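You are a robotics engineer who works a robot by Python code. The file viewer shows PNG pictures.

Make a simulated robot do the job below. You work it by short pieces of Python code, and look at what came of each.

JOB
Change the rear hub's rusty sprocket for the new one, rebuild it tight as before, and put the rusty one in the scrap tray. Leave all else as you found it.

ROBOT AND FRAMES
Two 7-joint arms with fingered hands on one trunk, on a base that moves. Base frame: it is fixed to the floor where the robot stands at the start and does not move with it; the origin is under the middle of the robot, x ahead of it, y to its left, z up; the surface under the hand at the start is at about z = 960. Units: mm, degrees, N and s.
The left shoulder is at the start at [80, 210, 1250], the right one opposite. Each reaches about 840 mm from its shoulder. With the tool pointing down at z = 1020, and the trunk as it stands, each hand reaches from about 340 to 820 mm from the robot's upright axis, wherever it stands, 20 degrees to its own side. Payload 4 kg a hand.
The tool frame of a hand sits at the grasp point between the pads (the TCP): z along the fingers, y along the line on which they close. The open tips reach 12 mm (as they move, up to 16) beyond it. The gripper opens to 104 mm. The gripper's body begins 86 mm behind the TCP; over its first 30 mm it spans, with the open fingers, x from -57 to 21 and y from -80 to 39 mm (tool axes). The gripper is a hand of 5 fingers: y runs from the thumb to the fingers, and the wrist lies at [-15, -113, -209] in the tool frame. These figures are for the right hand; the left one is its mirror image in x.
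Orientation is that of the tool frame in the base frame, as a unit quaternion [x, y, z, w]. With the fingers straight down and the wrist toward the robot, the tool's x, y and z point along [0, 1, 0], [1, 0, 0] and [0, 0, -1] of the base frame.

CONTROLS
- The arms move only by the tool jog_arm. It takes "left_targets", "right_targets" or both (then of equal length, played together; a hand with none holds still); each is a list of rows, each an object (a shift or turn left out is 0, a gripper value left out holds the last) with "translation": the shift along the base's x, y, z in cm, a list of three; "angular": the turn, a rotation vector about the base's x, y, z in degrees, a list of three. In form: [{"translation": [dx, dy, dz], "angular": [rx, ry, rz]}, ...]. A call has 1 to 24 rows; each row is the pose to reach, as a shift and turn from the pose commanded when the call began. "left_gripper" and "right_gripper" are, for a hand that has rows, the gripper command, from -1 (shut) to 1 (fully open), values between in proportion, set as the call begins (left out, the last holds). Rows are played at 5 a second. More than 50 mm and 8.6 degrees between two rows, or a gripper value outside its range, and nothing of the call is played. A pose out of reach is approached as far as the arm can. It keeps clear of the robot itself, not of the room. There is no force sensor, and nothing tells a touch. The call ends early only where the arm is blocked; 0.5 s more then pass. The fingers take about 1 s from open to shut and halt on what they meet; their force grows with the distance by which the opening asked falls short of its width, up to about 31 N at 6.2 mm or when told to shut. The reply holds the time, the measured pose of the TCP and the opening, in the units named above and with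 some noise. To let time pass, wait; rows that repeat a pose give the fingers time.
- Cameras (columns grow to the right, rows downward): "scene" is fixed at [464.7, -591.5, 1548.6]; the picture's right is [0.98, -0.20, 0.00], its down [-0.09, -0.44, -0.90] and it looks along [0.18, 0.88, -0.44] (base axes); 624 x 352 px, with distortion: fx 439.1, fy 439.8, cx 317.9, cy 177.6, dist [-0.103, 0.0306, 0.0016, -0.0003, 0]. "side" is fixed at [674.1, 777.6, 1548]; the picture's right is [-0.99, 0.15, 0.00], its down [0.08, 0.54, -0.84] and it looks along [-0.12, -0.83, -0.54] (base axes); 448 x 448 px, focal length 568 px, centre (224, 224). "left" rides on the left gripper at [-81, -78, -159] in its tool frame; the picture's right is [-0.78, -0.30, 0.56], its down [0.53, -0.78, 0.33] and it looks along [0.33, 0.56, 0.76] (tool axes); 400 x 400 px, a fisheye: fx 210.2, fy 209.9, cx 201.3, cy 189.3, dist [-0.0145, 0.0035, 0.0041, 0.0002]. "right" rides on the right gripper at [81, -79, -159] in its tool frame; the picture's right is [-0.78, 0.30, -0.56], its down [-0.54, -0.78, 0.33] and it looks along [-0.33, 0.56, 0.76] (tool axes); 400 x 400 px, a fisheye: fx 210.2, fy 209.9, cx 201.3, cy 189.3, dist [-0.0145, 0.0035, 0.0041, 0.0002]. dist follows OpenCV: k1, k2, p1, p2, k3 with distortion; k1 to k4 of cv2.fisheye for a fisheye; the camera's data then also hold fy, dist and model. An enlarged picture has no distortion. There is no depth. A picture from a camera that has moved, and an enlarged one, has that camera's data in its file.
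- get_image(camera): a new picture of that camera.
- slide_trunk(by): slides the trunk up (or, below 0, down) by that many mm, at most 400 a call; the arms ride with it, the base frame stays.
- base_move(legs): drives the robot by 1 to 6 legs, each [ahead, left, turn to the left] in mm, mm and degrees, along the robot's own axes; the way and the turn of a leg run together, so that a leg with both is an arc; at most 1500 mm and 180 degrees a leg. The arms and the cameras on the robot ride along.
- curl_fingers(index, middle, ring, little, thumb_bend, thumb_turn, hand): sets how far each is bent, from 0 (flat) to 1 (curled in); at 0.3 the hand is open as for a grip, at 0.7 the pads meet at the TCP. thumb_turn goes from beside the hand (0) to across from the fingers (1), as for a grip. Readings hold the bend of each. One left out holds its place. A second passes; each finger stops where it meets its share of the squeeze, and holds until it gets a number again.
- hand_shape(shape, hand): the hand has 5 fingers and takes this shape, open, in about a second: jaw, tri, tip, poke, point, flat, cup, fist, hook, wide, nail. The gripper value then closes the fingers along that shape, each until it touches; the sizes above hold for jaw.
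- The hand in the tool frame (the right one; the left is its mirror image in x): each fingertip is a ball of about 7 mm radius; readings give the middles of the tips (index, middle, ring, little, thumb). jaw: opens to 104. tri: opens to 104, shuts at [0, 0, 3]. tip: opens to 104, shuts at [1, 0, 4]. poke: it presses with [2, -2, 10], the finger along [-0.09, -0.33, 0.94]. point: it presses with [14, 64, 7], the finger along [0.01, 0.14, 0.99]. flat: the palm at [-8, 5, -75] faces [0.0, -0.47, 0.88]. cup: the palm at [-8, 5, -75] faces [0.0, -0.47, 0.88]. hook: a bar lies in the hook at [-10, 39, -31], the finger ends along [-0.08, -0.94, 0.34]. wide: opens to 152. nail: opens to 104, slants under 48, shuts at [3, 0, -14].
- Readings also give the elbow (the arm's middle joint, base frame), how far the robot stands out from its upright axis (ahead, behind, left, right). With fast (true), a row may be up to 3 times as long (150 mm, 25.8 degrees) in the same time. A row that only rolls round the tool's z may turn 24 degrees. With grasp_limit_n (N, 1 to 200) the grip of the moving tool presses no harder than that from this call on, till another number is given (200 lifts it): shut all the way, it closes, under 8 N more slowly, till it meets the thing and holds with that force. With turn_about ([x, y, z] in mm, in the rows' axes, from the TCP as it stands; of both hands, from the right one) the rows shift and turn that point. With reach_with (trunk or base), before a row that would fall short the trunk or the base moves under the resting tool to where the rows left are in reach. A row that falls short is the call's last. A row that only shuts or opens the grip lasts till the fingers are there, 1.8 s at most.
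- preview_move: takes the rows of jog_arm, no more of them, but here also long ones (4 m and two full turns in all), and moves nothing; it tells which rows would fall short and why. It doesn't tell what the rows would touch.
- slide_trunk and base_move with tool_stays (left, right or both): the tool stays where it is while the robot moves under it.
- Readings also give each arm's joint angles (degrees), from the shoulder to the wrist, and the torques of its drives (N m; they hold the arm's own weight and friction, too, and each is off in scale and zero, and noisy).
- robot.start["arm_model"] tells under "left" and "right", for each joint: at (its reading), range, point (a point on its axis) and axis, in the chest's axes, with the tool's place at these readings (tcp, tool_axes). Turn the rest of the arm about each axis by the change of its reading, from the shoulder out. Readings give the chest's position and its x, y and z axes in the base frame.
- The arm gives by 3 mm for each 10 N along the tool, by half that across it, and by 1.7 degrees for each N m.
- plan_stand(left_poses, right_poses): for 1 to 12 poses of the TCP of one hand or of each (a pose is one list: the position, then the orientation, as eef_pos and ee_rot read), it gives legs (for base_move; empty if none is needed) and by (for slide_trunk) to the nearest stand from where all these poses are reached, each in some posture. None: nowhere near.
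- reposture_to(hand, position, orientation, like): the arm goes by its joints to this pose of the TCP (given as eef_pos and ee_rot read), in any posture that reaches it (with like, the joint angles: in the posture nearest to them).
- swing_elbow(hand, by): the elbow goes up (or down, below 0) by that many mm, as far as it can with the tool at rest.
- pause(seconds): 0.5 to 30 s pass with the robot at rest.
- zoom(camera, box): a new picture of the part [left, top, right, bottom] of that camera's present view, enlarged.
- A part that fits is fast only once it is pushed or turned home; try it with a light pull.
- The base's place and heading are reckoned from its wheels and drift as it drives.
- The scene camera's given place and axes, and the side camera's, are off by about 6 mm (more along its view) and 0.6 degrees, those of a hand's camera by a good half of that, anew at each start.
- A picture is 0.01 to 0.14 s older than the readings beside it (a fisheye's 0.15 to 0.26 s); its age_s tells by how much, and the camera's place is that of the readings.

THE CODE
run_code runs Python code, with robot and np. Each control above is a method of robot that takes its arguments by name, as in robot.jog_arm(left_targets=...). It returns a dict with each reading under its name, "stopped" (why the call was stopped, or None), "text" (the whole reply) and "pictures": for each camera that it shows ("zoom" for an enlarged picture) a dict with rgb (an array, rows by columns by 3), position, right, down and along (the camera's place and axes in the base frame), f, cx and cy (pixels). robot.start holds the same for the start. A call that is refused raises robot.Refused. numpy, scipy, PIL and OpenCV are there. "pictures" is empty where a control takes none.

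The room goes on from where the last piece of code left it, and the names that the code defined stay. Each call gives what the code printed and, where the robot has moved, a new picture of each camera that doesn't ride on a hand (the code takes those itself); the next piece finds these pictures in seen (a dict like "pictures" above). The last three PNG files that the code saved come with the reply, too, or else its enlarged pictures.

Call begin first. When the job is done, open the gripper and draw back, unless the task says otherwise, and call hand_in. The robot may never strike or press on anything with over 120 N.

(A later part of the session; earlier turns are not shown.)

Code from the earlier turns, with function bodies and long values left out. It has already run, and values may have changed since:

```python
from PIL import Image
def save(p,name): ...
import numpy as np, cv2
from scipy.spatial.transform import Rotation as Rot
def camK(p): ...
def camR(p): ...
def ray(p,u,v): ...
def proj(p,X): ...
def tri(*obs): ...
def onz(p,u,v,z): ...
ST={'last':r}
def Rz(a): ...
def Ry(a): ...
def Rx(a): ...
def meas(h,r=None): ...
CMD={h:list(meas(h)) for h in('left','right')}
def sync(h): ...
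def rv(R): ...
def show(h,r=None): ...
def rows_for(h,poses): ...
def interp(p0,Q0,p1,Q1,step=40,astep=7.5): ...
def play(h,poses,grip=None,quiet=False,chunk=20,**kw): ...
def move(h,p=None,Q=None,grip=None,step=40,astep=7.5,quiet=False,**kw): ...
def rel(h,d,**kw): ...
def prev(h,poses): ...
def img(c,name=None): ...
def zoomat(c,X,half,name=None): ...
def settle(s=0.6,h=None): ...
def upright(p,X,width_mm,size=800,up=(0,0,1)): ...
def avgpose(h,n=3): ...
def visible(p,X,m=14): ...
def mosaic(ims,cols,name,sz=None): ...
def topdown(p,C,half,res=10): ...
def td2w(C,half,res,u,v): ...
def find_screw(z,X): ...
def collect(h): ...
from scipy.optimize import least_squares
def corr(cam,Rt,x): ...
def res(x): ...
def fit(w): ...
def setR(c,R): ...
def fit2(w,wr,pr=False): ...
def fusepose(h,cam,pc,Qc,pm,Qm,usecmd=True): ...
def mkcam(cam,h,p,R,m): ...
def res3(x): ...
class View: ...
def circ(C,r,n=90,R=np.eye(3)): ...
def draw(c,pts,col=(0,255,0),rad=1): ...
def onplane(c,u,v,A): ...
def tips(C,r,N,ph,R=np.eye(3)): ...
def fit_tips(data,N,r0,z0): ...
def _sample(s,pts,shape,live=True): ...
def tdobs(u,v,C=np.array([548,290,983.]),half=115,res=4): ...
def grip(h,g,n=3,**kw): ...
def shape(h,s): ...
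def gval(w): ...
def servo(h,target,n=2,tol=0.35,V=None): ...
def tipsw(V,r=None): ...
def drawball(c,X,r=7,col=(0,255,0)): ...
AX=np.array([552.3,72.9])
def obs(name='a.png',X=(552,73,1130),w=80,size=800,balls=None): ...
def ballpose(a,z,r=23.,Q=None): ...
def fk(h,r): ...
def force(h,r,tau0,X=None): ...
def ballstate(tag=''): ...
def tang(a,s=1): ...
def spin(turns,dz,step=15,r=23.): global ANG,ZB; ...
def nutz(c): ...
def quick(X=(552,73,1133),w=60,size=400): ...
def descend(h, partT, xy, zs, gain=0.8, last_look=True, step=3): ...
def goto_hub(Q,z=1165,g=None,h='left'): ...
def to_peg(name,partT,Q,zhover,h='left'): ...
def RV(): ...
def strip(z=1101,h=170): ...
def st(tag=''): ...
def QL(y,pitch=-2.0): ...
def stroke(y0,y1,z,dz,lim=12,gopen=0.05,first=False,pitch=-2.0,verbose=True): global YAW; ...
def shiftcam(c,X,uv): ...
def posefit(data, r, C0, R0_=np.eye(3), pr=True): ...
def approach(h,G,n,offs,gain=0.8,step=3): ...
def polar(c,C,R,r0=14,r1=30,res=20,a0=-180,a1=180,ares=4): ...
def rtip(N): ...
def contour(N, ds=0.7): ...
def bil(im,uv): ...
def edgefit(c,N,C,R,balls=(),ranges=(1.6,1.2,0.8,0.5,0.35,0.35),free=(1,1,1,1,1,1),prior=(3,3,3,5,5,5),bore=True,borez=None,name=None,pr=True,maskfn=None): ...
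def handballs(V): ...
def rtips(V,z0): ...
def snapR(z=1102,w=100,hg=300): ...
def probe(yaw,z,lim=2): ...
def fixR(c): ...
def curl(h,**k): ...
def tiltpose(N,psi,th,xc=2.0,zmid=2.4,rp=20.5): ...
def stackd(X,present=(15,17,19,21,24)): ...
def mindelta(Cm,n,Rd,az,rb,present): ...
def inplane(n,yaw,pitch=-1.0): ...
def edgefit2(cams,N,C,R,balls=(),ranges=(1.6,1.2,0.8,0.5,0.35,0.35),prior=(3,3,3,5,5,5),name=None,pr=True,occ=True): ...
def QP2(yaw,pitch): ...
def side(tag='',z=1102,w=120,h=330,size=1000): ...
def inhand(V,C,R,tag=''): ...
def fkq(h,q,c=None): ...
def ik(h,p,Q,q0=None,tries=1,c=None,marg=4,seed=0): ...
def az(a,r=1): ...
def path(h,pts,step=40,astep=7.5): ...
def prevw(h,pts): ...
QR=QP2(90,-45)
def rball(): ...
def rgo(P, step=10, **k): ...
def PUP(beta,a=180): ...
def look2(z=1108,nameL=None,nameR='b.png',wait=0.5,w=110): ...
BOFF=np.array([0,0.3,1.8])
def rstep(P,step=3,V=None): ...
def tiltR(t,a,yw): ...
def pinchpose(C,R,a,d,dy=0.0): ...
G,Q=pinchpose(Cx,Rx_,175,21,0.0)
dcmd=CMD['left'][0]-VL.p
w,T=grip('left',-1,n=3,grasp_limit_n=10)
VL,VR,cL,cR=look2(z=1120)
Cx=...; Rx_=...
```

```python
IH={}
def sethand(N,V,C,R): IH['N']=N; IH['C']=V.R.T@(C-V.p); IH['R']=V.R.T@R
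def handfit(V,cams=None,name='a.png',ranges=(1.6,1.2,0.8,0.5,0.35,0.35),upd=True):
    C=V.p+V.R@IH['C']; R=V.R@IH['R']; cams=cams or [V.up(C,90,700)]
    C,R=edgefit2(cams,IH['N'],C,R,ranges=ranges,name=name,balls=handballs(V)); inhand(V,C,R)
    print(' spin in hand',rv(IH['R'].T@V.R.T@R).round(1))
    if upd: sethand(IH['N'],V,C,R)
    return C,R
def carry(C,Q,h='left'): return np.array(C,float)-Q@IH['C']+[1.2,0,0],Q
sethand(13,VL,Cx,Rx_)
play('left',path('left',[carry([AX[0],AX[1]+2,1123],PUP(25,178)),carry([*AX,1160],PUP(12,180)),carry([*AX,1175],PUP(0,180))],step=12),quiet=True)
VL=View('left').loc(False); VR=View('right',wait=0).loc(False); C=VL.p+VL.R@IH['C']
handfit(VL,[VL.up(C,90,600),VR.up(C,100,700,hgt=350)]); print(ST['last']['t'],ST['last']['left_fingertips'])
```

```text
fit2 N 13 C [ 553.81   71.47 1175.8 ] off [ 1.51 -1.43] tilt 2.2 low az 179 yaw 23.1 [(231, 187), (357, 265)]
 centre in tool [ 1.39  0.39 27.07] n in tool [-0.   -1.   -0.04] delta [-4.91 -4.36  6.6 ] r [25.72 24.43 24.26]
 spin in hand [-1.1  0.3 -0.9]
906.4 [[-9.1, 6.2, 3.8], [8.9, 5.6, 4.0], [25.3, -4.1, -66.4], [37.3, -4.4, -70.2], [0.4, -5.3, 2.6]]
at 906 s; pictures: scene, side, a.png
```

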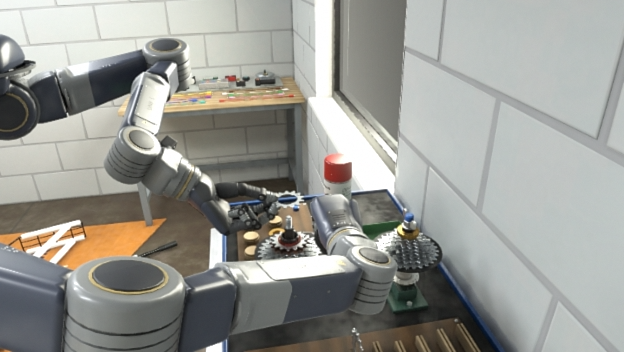

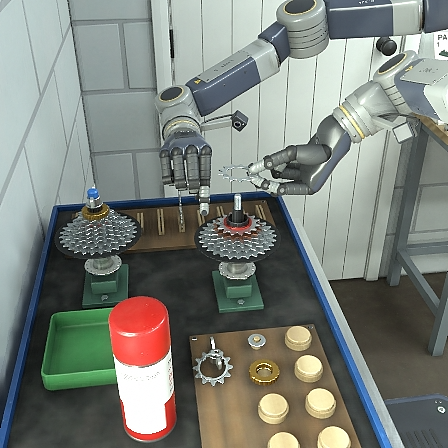

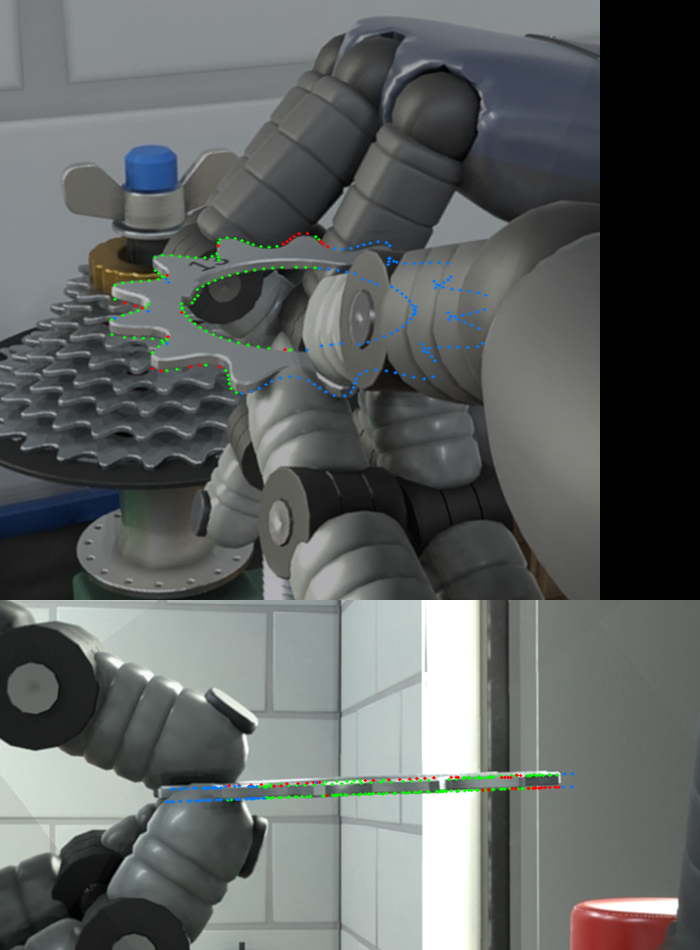

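```python
c0=VR.up(C-[12,0,0],50,700,hgt=300)
settle(4.0); VL=View('left',wait=0); VR2=View('right',wait=0); VR2.p,VR2.R=VR.p,VR.R; c1=VR2.up(C-[12,0,0],50,700,hgt=300)
Image.fromarray(np.vstack([c0['rgb'],c1['rgb']])).save('b.png'); print(ST['last']['left_fingertips'])
cS=robot.zoom(camera='side',box=[100,180,290,260])['pictures']['zoom']; save(cS,'a.png')
```

```text
[[-9.1, 6.2, 3.8], [8.9, 5.6, 4.0], [25.3, -4.1, -66.4], [37.3, -4.4, -70.2], [0.4, -5.3, 2.6]]
at 910 s; pictures: scene, side, b.png, a.png
```

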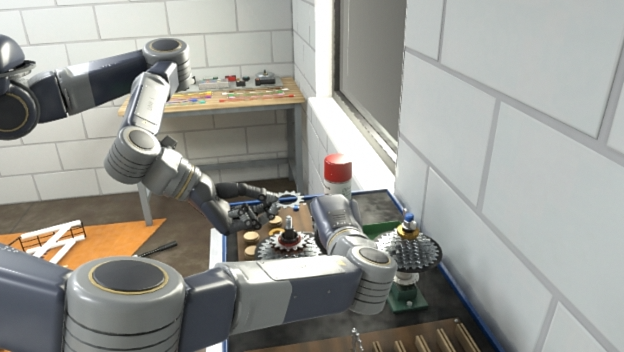

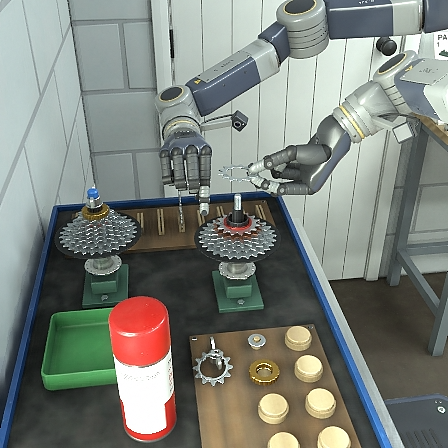

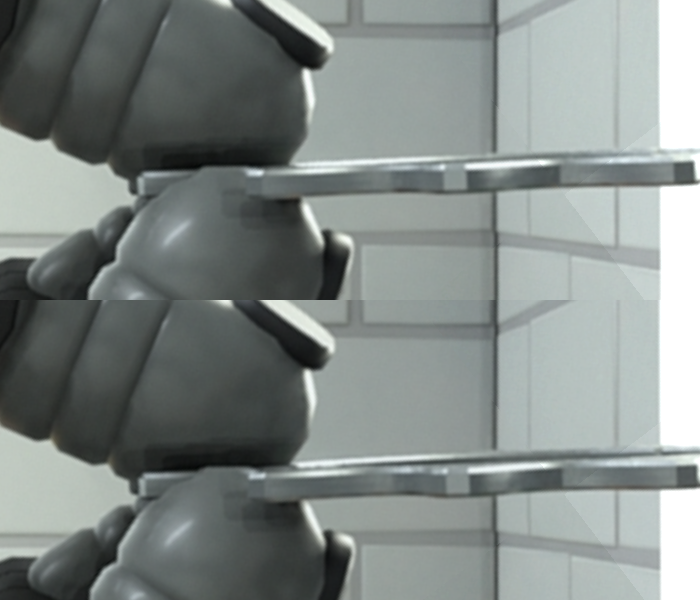

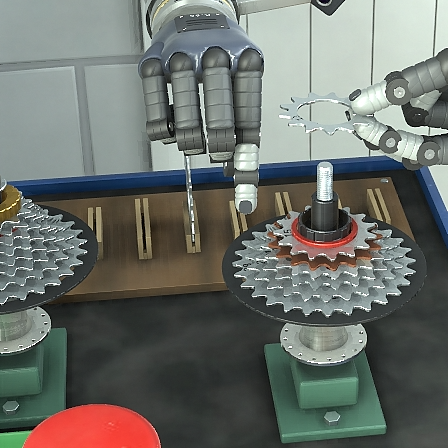

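```python
play('right',path('right',[([603,30,1150],QR),([620,-110,1130],QP2(90,-10))],step=30),quiet=True)
V1=View('right').loc(); t1=V1.top([560,-125,985],110,res=4.5)
c1=V1.up([545,-125,980],190,1000,hgt=600)
play('right',path('right',[([640,-130,1120],QP2(30,-10))],step=30),quiet=True)
V2=View('right').loc(); t2=V2.top([560,-125,985],110,res=4.5); c2=V2.up([545,-125,980],190,1000,hgt=600)
save(c1,'a.png'); save(c2,'b.png'); print(c1['position'],c2['position'])
```

```text
right loc ['r1', 'r4', 'p2'] shift [-0.03 -0.87  0.67  0.06  0.05 -0.04] res 0.9680105922568347 tcp [ 617.78 -108.   1131.91]
right loc ['r3'] shift [ 0.1   0.52  0.18  0.02 -0.01  0.02] res 0.28208307889530176 tcp [ 637.91 -130.   1120.68]
[ 536.6  -208.67 1275.2 ] [ 510.55 -110.64 1264.42]
at 918 s; pictures: scene, side, a.png, b.png
```

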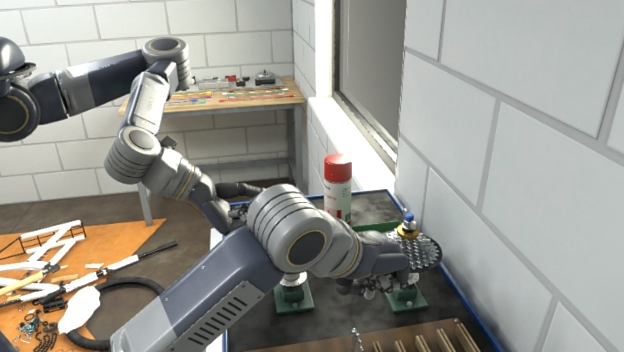

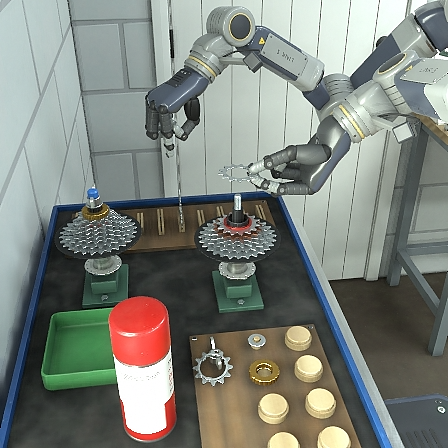

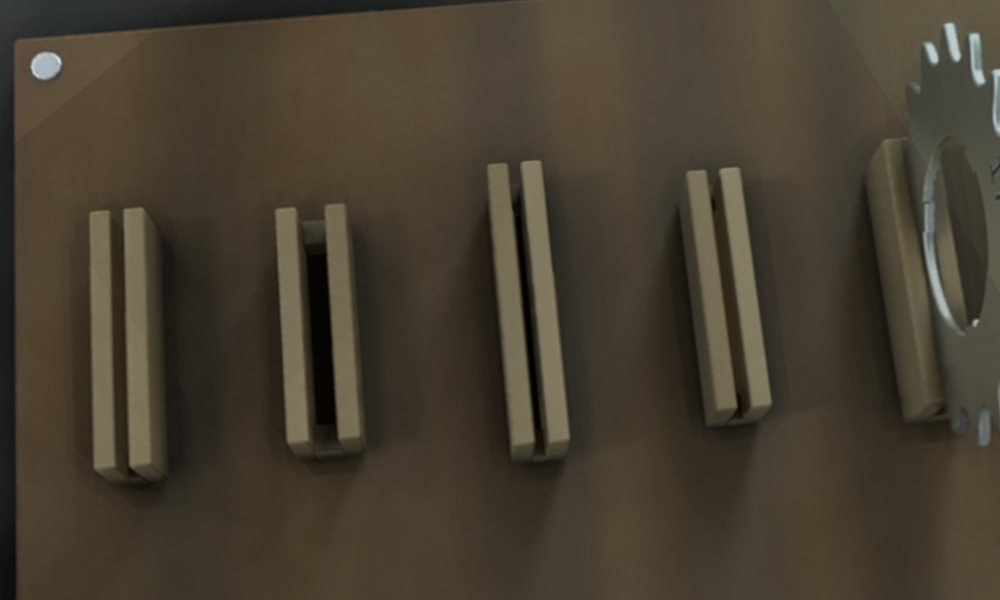

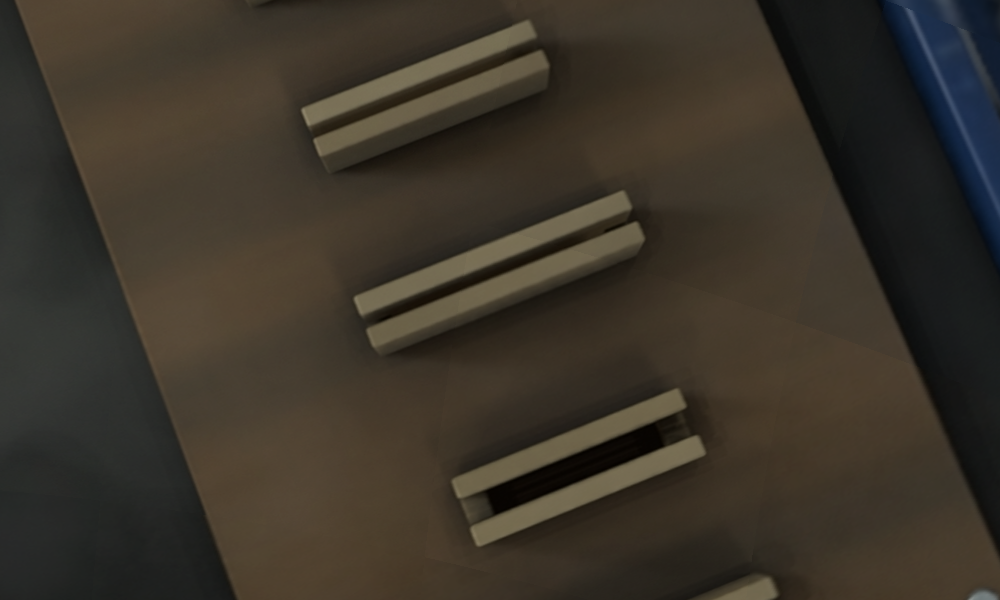

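```python
D={2:[((296,208),(470,528)),((308,442),(698,435)),((326,205),(459,498)),((339,438),(686,406))],
3:[((507,163),(367,329)),((533,443),(637,222)),((521,161),(362,315)),((547,441),(631,208))],
4:[((706,170),(314,139)),((737,406),(542,50)),((719,168),(309,125)),((750,405),(536,36))]}
def tri2(obs):
    def f(X): return np.concatenate([proj(c,X[None])[0]-np.array(uv) for c,uv in obs])
    q=least_squares(f,np.array([550,0,1000.])); return q.x,np.abs(q.fun).max()
for k,L in D.items():
    print(k,[ (tri2([(c1,a),(c2,b)])[0].round(1).tolist(),round(tri2([(c1,a),(c2,b)])[1],1)) for a,b in L])
```

```text
2 [([507.7, -103.4, 981.9], np.float64(0.5)), ([507.1, -149.2, 982.4], np.float64(0.1)), ([513.6, -103.6, 982.6], np.float64(0.4)), ([512.9, -149.1, 983.2], np.float64(0.1))]
3 [([548.8, -99.8, 986.0], np.float64(0.3)), ([548.1, -154.1, 985.6], np.float64(0.1)), ([551.5, -100.0, 986.8], np.float64(0.3)), ([550.7, -154.1, 986.2], np.float64(0.5))]
4 [([586.9, -104.0, 983.2], np.float64(0.3)), ([586.1, -150.7, 984.1], np.float64(0.7)), ([589.3, -104.2, 984.3], np.float64(0.3)), ([588.7, -150.8, 984.5], np.float64(0.7))]
at 918 s; pictures: none, as the robot has not moved
```

```python
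P1=np.array([onz(c1,u,v,984) for u,v in((108,211),(114,469),(123,209),(129,467))]); print(P1)
SLOT={1:np.r_[P1[:,:2].mean(0),984],2:np.array([510.35,-126.3,982.5]),3:np.array([549.8,-127,986]),4:np.array([587.75,-127.4,984])}; print(SLOT[1])
wr=[([600,-190,1130],QP2(60,-30)),([SLOT[1][0]+79,-215,1045],QP2(90,-45))]
wl=[([500,80,1215],PUP(30)),([495,60,1220],QP2(-140,35)),([495,30,1220],QP2(-100,10)),([490,-40,1200],QP2(-50,0)),([SLOT[1][0]+1,SLOT[1][1],1100],QP2(-0.85,0))]
prevw('right',wr); prevw('left',wl)
```

```text
[[ 472.38 -101.14  984.  ]
 [ 471.79 -150.94  984.  ]
 [ 475.23 -101.03  984.  ]
 [ 474.52 -150.84  984.  ]]
[ 473.48 -125.99  984.  ]
every row is in reach
right fingertips at the last pose, as now bent (base frame): [[548.0, -212.0, 1044.0], [560.0, -251.0, 1076.0], [576.0, -259.0, 1080.0], [588.0, -265.0, 1083.0], [545.0, -246.0, 1073.0]]
every row is in reach
left fingertips at the last pose, as now bent (base frame): [[478.0, -136.0, 1096.0], [478.0, -118.0, 1097.0], [468.0, -102.0, 1166.0], [468.0, -90.0, 1170.0], [466.0, -127.0, 1097.0]]
at 918 s; pictures: scene, side
```

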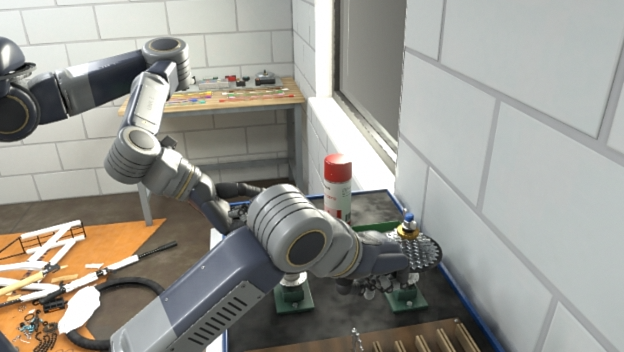

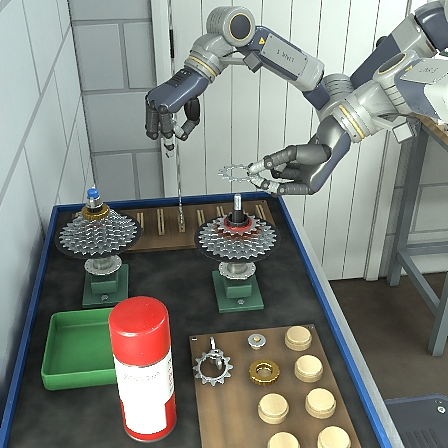

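```python
play('right',path('right',wr,step=30))
play('left',path('left',wl))
rel('left',[0,0,-50],step=15,quiet=True)
VL=View('left').loc(); VR=View('right',wait=0).loc(); C=VL.p+VL.R@IH['C']; print(VR.cam()['position'])
cL=VL.up(C-[0,0,12],110,700); cR=VR.up([SLOT[1][0],SLOT[1][1],1005],70,500,hgt=800)
C,R=handfit(VL,[cL]); save(cR,'b.png'); print('bottom',C-0.875*R[:,2]+27*np.array([0,0,-1.])-27*R[:,2]*(-R[2,2]))
```

```text
right t 921.5 pos [ 550.4 -215.1 1046.3] err [-2.08 -0.1   1.3 ] roterr [ 0.18 -0.11 -0.04] w 0.2 J [29.5, 56.4, -18.0, 23.1, -87.8, 109.9, 74.4] stop None
left t 929.6 pos [ 469.6 -126.1 1098.9] err [-4.88 -0.11 -1.1 ] roterr [-0.   -0.32  0.2 ] w 0.0 J [-7.7, 90.6, -95.9, 83.9, 53.6, -85.7, 94.3] stop None
left loc ['r1', 'r2', 'p2'] shift [-0.01  0.22 -0.15  0.04 -0.    0.06] res 0.6977175656932985 tcp [ 471.4  -127.28 1049.9 ]
right loc ['r2'] shift [-0.3   0.08  0.14  0.    0.01  0.  ] res 0.06851106218967966 tcp [ 551.19 -215.65 1045.59]
[ 469.78 -380.05 1105.59]
fit2 N 13 C [ 466.91 -128.97 1028.47] off [ -85.39 -201.87] tilt 89.8 low az -178 yaw -112.0 [(150, 102)]
 centre in tool [-1.73 -3.53 21.45] n in tool [-0.04 -1.   -0.  ] delta [ -9.21 -11.38   1.7 ] r [19.06 20.45 18.97]
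 spin in hand [-1.3  2.9  3. ]
bottom [ 467.68 -128.95 1001.46]
at 931 s; pictures: scene, side, a.png, b.png
```

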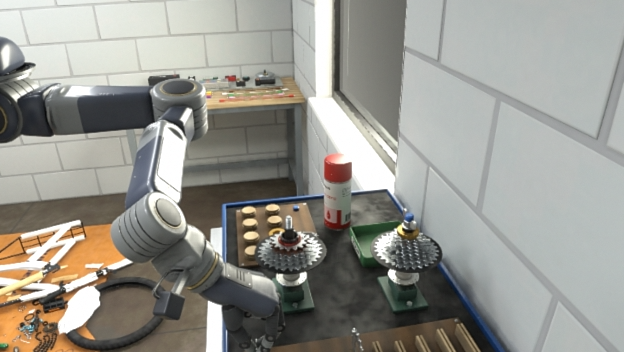

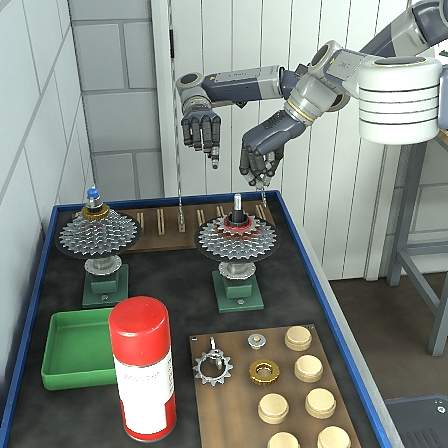

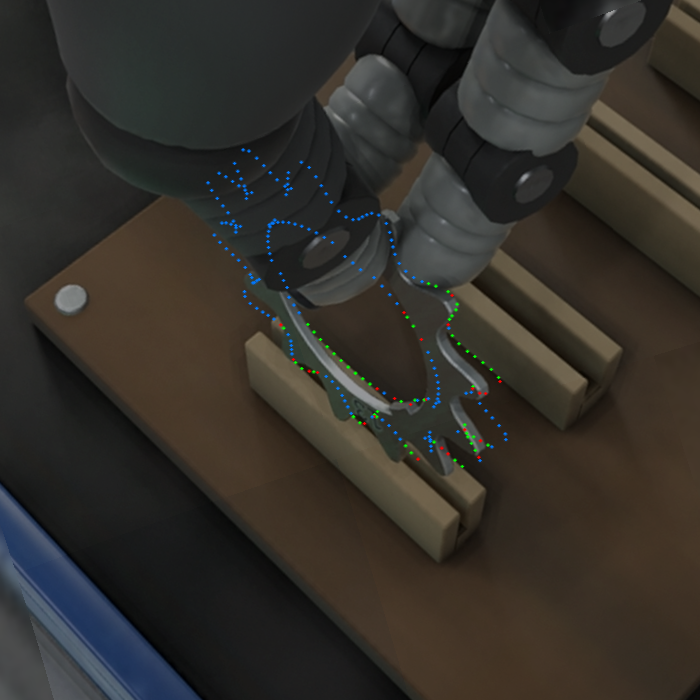

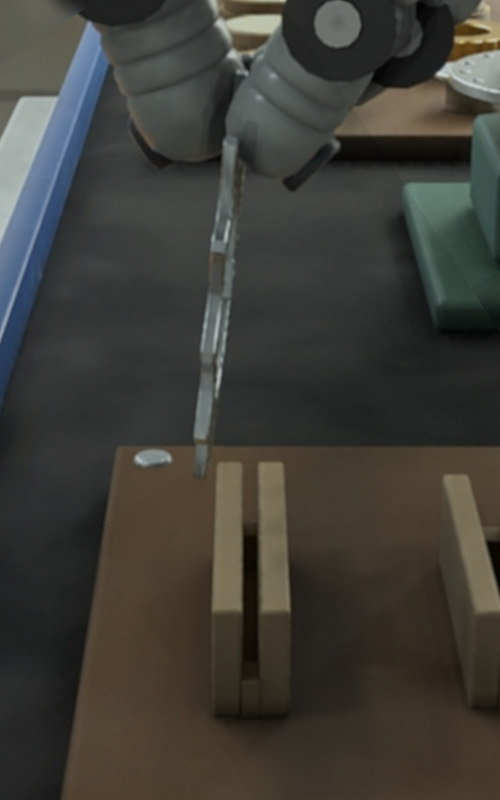

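```python
IH['C']=np.array([1.0,-3.0,25.0]); IH['R']=Rx(5.5)@np.array(IH['R']) if False else IH['R']
R=VL.R@IH['R']; n0=R[:,2]; nt=np.array([-np.cos(np.radians(5.5)),0.0,np.sin(np.radians(5.5))]); ax=np.cross(n0,nt); R=Rot.from_rotvec(ax/np.linalg.norm(ax)*np.arcsin(np.linalg.norm(ax))).as_matrix()@R
IH['R']=VL.R.T@R
C,R=handfit(VL,[cL,cR],ranges=(2.5,2,1.6,1.2,0.8,0.5,0.35,0.35)); print(R[:,2])
```

```text
fit2 N 13 C [ 468.31 -126.48 1025.35] off [ -83.99 -199.38] tilt 84.3 low az 178 yaw -121.4 [(212, 116), (333, 277)]
 centre in tool [ 0.72 -2.16 24.64] n in tool [ 0.02 -1.   -0.1 ] delta [-6.33 -7.35  5.22] r [23.36 23.22 21.65]
 spin in hand [ 1.8 -1.  -4. ]
[-0.99  0.04  0.1 ]
at 931 s; pictures: a.png
```

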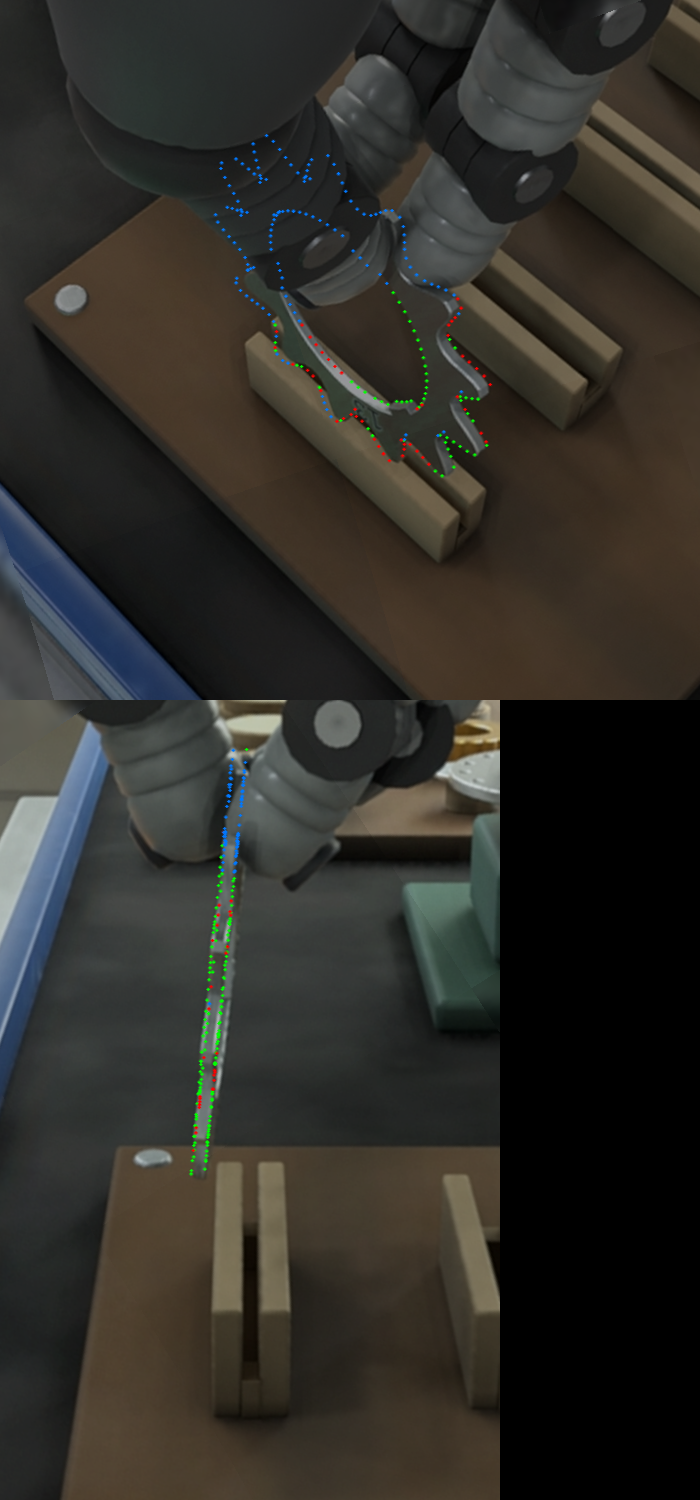

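```python
def minrot(a,b):
    a=a/np.linalg.norm(a); b=np.array(b,float)/np.linalg.norm(b); ax=np.cross(a,b); s=np.linalg.norm(ax)
    return np.eye(3) if s<1e-9 else Rot.from_rotvec(ax/s*np.arctan2(s,a@b)).as_matrix()
def putpart(V,C,R,Cm_t,D,step=8,h='left',gain=1.0):
    # move so that the part (top centre C, axes R) is turned by D and its mid-plane centre lands on Cm_t
    Cm=C-0.875*R[:,2]; p=np.array(Cm_t,float)+D@(V.p-Cm); return move(h,CMD[h][0]+(p-V.p)*gain,D@CMD[h][1],step=step,astep=4,quiet=True)
NS=np.array([-1,0.0148,0.])
putpart(VL,C,R,[SLOT[1][0],SLOT[1][1],1014.5],Rz(0.8)@minrot(R[:,2],NS))
def slotlook(k,z=1000):
    VL=View('left').loc(False); VR=View('right',wait=0).loc(False); C=VL.p+VL.R@IH['C']
    cL=VL.up(C-[0,0,8],100,600); cR=VR.up([SLOT[k][0],SLOT[k][1],z],60,500,hgt=750); C,R=handfit(VL,[cL,cR],name='c.png'); save(cR,'b.png')
    Cm=C-0.875*R[:,2]; print('mid centre-slot',Cm-SLOT[k],'n',R[:,2].round(3)); return VL,C,R
VL,C,R=slotlook(1)
```

```text
fit2 N 13 C [ 474.34 -126.   1014.85] off [ -77.96 -198.9 ] tilt 89.5 low az 179 yaw -115.1 [(224, 183), (325, 252)]
 centre in tool [ 0.68 -1.99 24.68] n in tool [ 0.03 -1.   -0.09] delta [-6.36 -7.17  5.3 ] r [23.32 23.25 21.7 ]
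 spin in hand [ 0.7 -0.   0.1]
mid centre-slot [ 1.73 -0.03 30.86] n [-1.    0.01 -0.01]
at 933 s; pictures: scene, side, c.png, b.png
```

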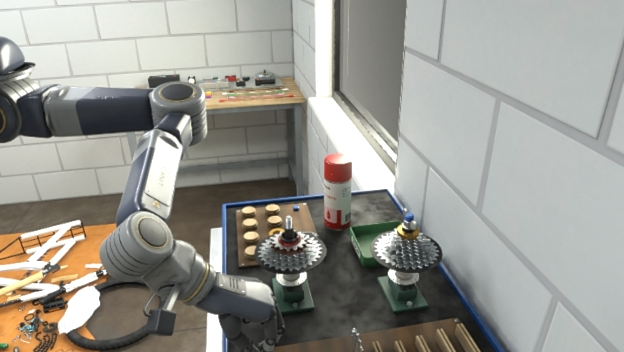

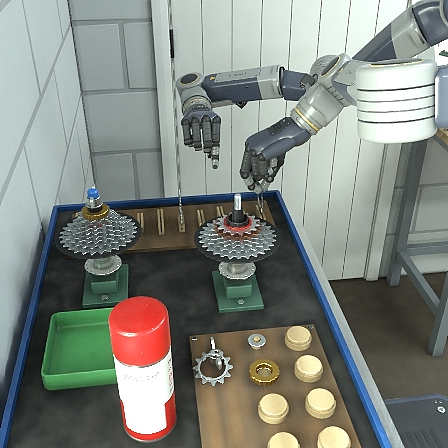

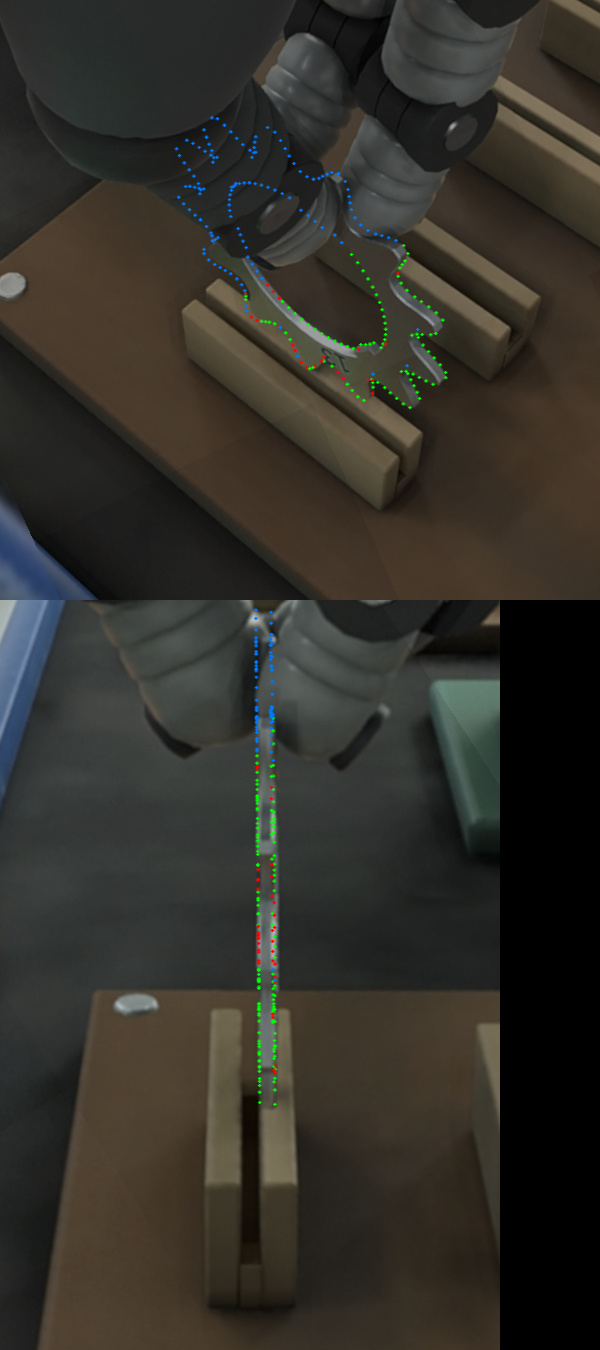

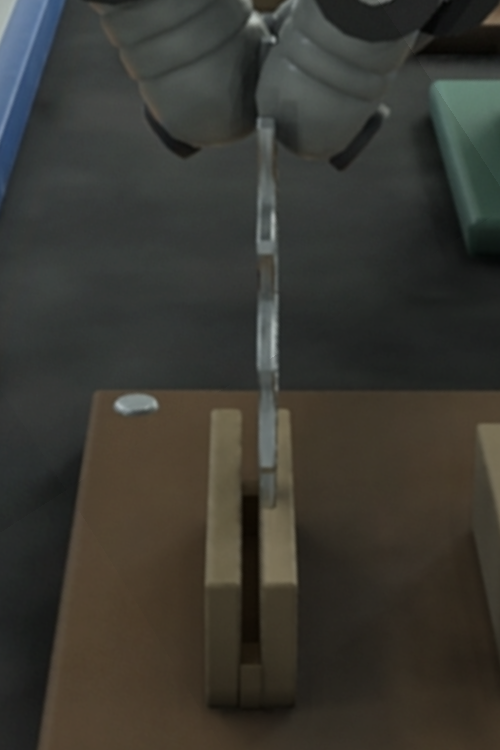

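```python
rel('left',[-2.0,0,-1.0],quiet=True); VL,C,R=slotlook(1)
e=(C-0.875*R[:,2]-SLOT[1])[0]+0.2
if abs(e)>0.35: rel('left',[-e,0,-1.0],quiet=True); VL,C,R=slotlook(1)
```

```text
fit2 N 13 C [ 471.81 -125.44 1013.83] off [ -80.49 -198.34] tilt 89.5 low az 179 yaw -115.2 [(220, 190), (323, 256)]
 centre in tool [ 0.65 -2.03 24.46] n in tool [ 0.04 -1.   -0.09] delta [-6.44 -7.22  5.23] r [23.1  23.07 21.48]
 spin in hand [ 0.1  0.  -0.1]
mid centre-slot [-0.79  0.54 29.84] n [-1.    0.02 -0.01]
fit2 N 13 C [ 472.39 -125.36 1012.52] off [ -79.91 -198.26] tilt 89.8 low az 179 yaw -115.5 [(226, 205), (315, 258)]
 centre in tool [ 0.72 -1.98 24.66] n in tool [ 0.04 -0.99 -0.1 ] delta [-6.29 -7.    5.41] r [23.32 23.26 21.64]
 spin in hand [ 0.1 -0.4  0.1]
mid centre-slot [-0.21  0.61 28.52] n [-1.    0.02 -0.  ]
at 935 s; pictures: scene, side, c.png, b.png
```

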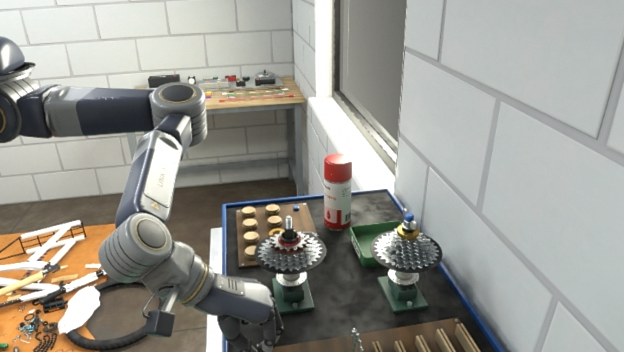

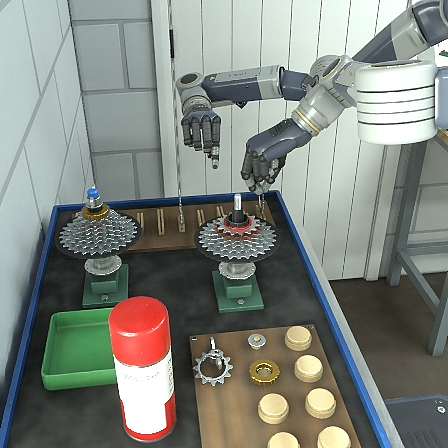

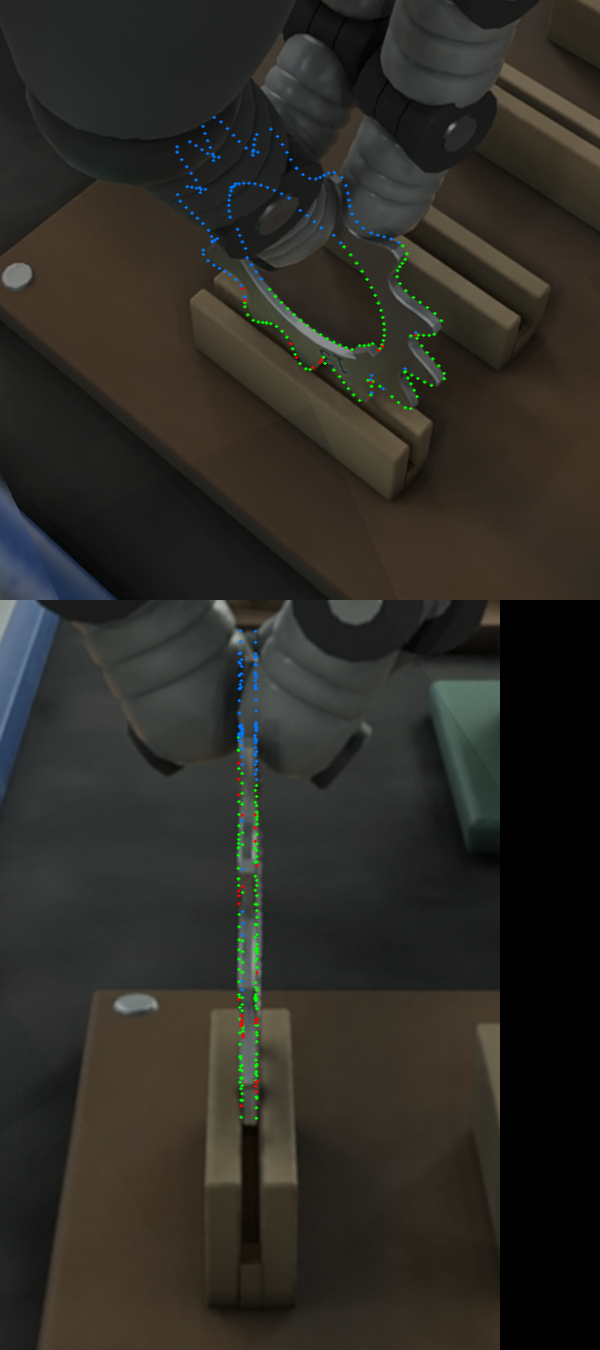

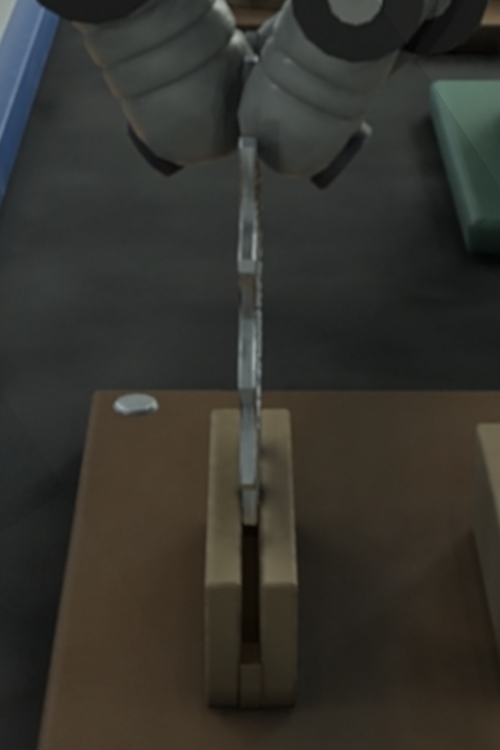

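```python
rel('left',[0.1,-0.2,-6],step=2,quiet=True); VL,C,R=slotlook(1)
if abs(IH['C'][2]-24.6)<1.0:
    rel('left',[0,-0.2,-8],step=2.5,quiet=True); VL,C,R=slotlook(1)
```

```text
fit2 N 13 C [ 472.48 -126.86 1005.93] off [ -79.82 -199.76] tilt 89.8 low az 179 yaw -114.5 [(227, 205), (325, 263)]
 centre in tool [ 0.03 -1.67 25.15] n in tool [ 0.04 -0.99 -0.1 ] delta [-5.9  -6.64  5.79] r [23.51 23.95 22.1 ]
 spin in hand [-0.1  0.1  1.5]
mid centre-slot [-0.13 -0.89 21.94] n [-1.    0.02 -0.  ]
fit2 N 13 C [ 473.21 -126.73  998.08] off [ -79.09 -199.63] tilt 89.7 low az 179 yaw -115.0 [(184, 157), (321, 274)]
 centre in tool [-0.13 -1.77 25.1 ] n in tool [ 0.04 -0.99 -0.1 ] delta [-5.86 -6.47  5.89] r [23.45 24.05 22.01]
 spin in hand [ 0.2 -0.6  0.5]
mid centre-slot [ 0.6  -0.77 14.08] n [-1.    0.03  0.01]
at 938 s; pictures: scene, side, c.png, b.png
```

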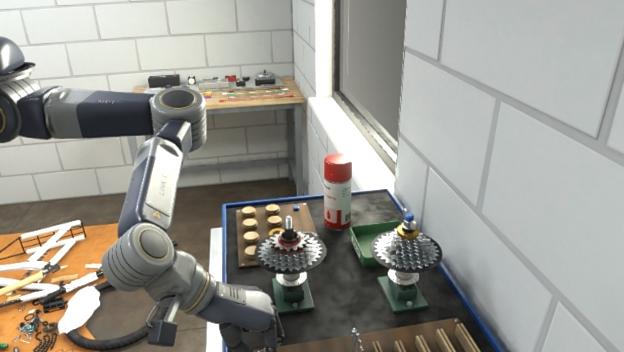

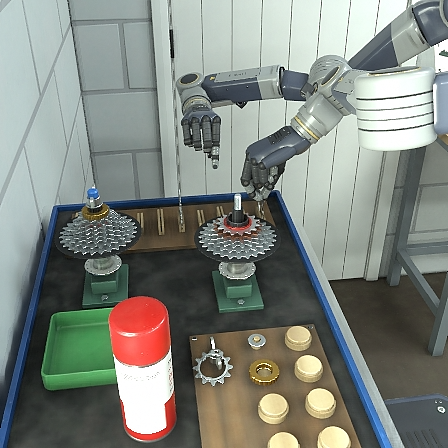

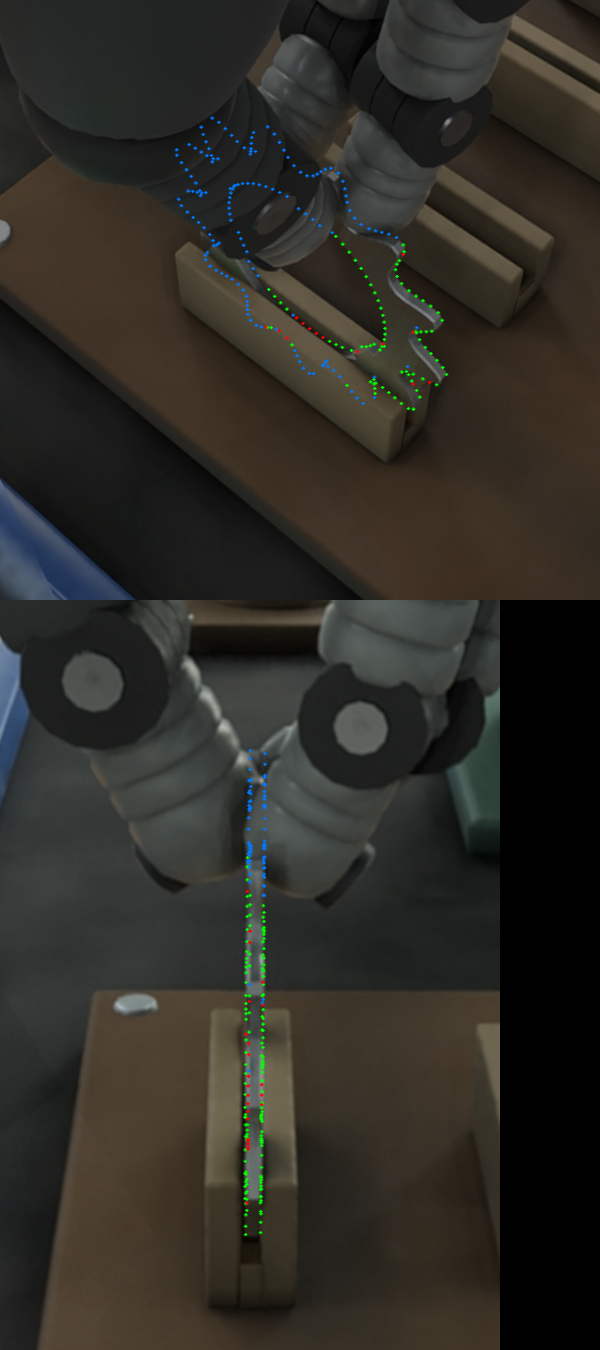

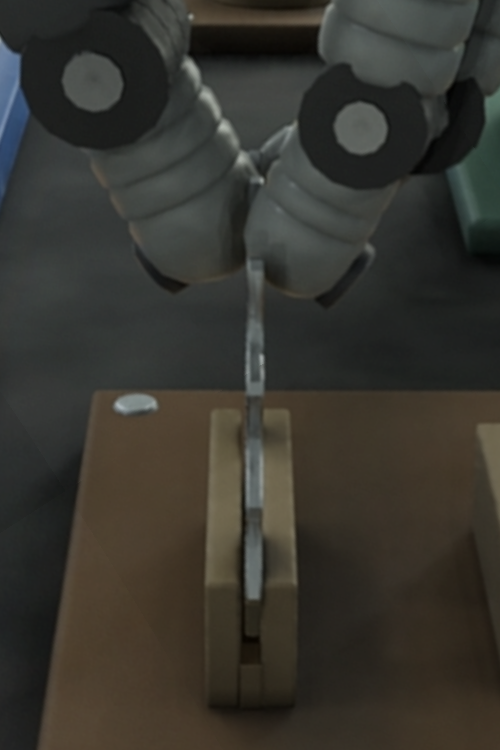

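```python
rel('left',[-0.5,0.3,-2.3],step=1.5,quiet=True)
print(grip('left',gval(14),n=3)[0])
VL,C,R=slotlook(1); RACK={13:(C.copy(),R.copy(),CMD['left'][0].copy(),CMD['left'][1].copy())}
rel('left',[0,0,25],step=10,quiet=True); rel('left',[0,0,60],step=30,quiet=True)
VR=View('right').loc(False); save(VR.up([SLOT[1][0],SLOT[1][1],1000],70,500,hgt=600),'a.png')
```

```text
13.9
fit2 N 13 C [ 472.85 -128.37  996.61] off [ -79.45 -201.27] tilt 89.9 low az 179 yaw -116.7 [(273, 241), (475, 413)]
 centre in tool [-1.9  -2.19 24.51] n in tool [ 0.03 -0.99 -0.1 ] delta [-14.31 -13.66  15.29] r [23.32 24.51 20.96]
 spin in hand [-0.4  0.6 -4.2]
mid centre-slot [ 0.24 -2.39 12.61] n [-1.    0.01 -0.  ]
at 943 s; pictures: scene, side, c.png, b.png, a.png
```

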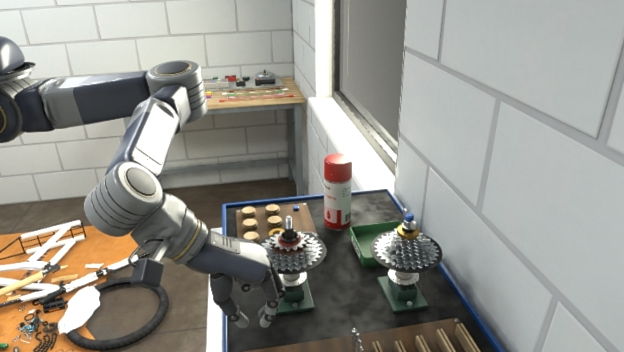

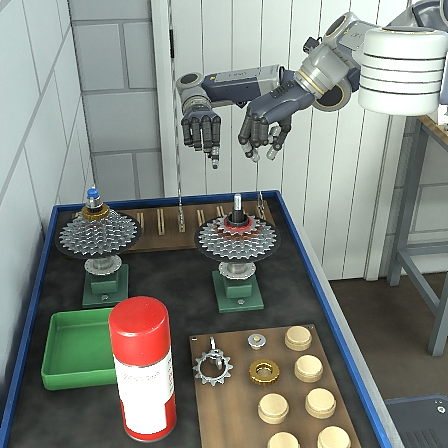

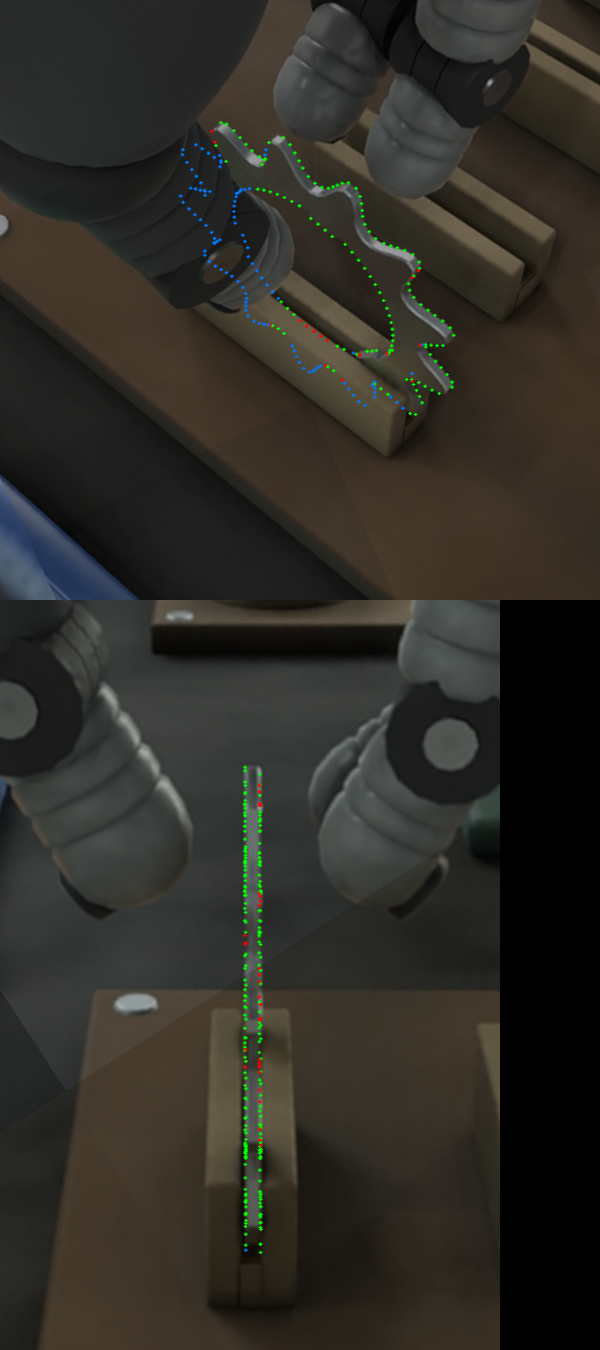

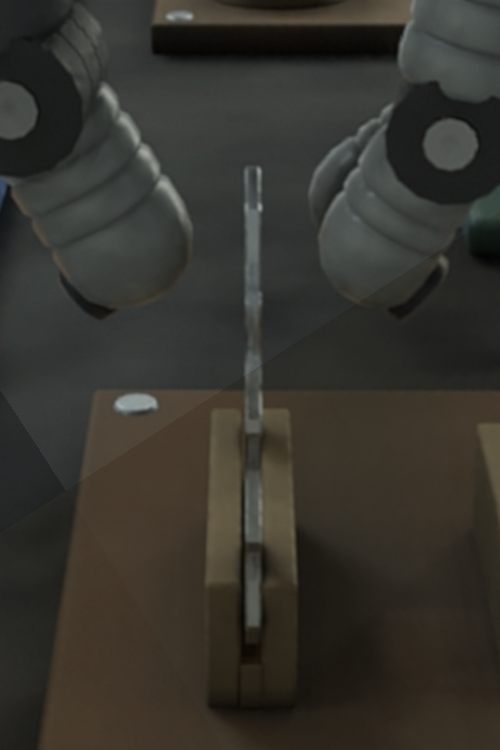

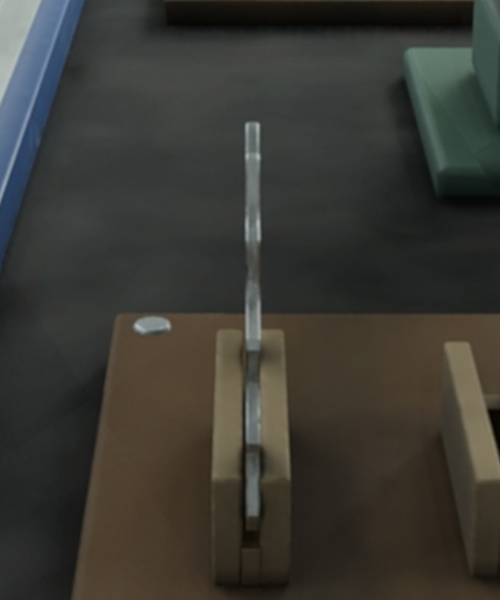

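```python
WL_back=[([490,-40,1200],QP2(-50,0)),([495,30,1220],QP2(-100,10)),([495,60,1220],QP2(-140,35)),([485,75,1190],PUP(30)),([492,73,1125],PUP(28))]
play('left',path('left',WL_back),grip=gval(12))
play('right',path('right',[([575,-180,1140],QR),([583,-20,1160],QR),([583,70,1130],QR)],step=35))
rstep([581,72.5,1112],step=8); rstep([581,72.5,1101])
VL,VR,cL,cR=look2(z=1098,nameL='a.png'); print(tipsw(VR)[0]+BOFF,rball(),VL.p,VL.r['left_fingertips'])
C15,R15=edgefit2([cL,cR],15,np.array([*AX,1091.9]),Rz(0),name='c.png',balls=handballs(VL))
```

```text
left t 950.4 pos [ 489.6   72.  1123.9] err [-2.4 -1.  -1.1] roterr [ 0.08  0.02 -0.14] w 12.0 J [25.3, 93.7, -96.7, 109.5, 65.9, -80.5, -92.5] stop None
right t 953.7 pos [ 581.2   68.6 1129.1] err [-1.8 -1.4 -0.9] roterr [-0.08 -0.06 -0.15] w 0.2 J [1.7, 51.9, -17.7, 47.4, -85.7, 79.9, 99.1] stop None
 ball [ 578.39   71.26 1128.66] e [  2.61   1.24 -16.66]
 ball [ 580.91   73.   1114.4 ] e [  0.09  -0.5  -13.4 ]
[ 580.99   72.81 1101.06] [3.3 0.3 3. ] [ 490.66   72.79 1124.54] [[-10.0, 13.0, 4.1], [9.3, 12.7, 4.0], [24.8, -7.0, -55.4], [35.9, -8.3, -61.7], [-0.1, -14.4, 3.1]]
fit2 N 15 C [ 551.97   72.75 1092.26] off [-0.33 -0.15] tilt 0.2 low az 81 yaw -1.0 [(287, 155), (360, 300)]
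at 957 s; pictures: scene, side, b.png, a.png, c.png
```

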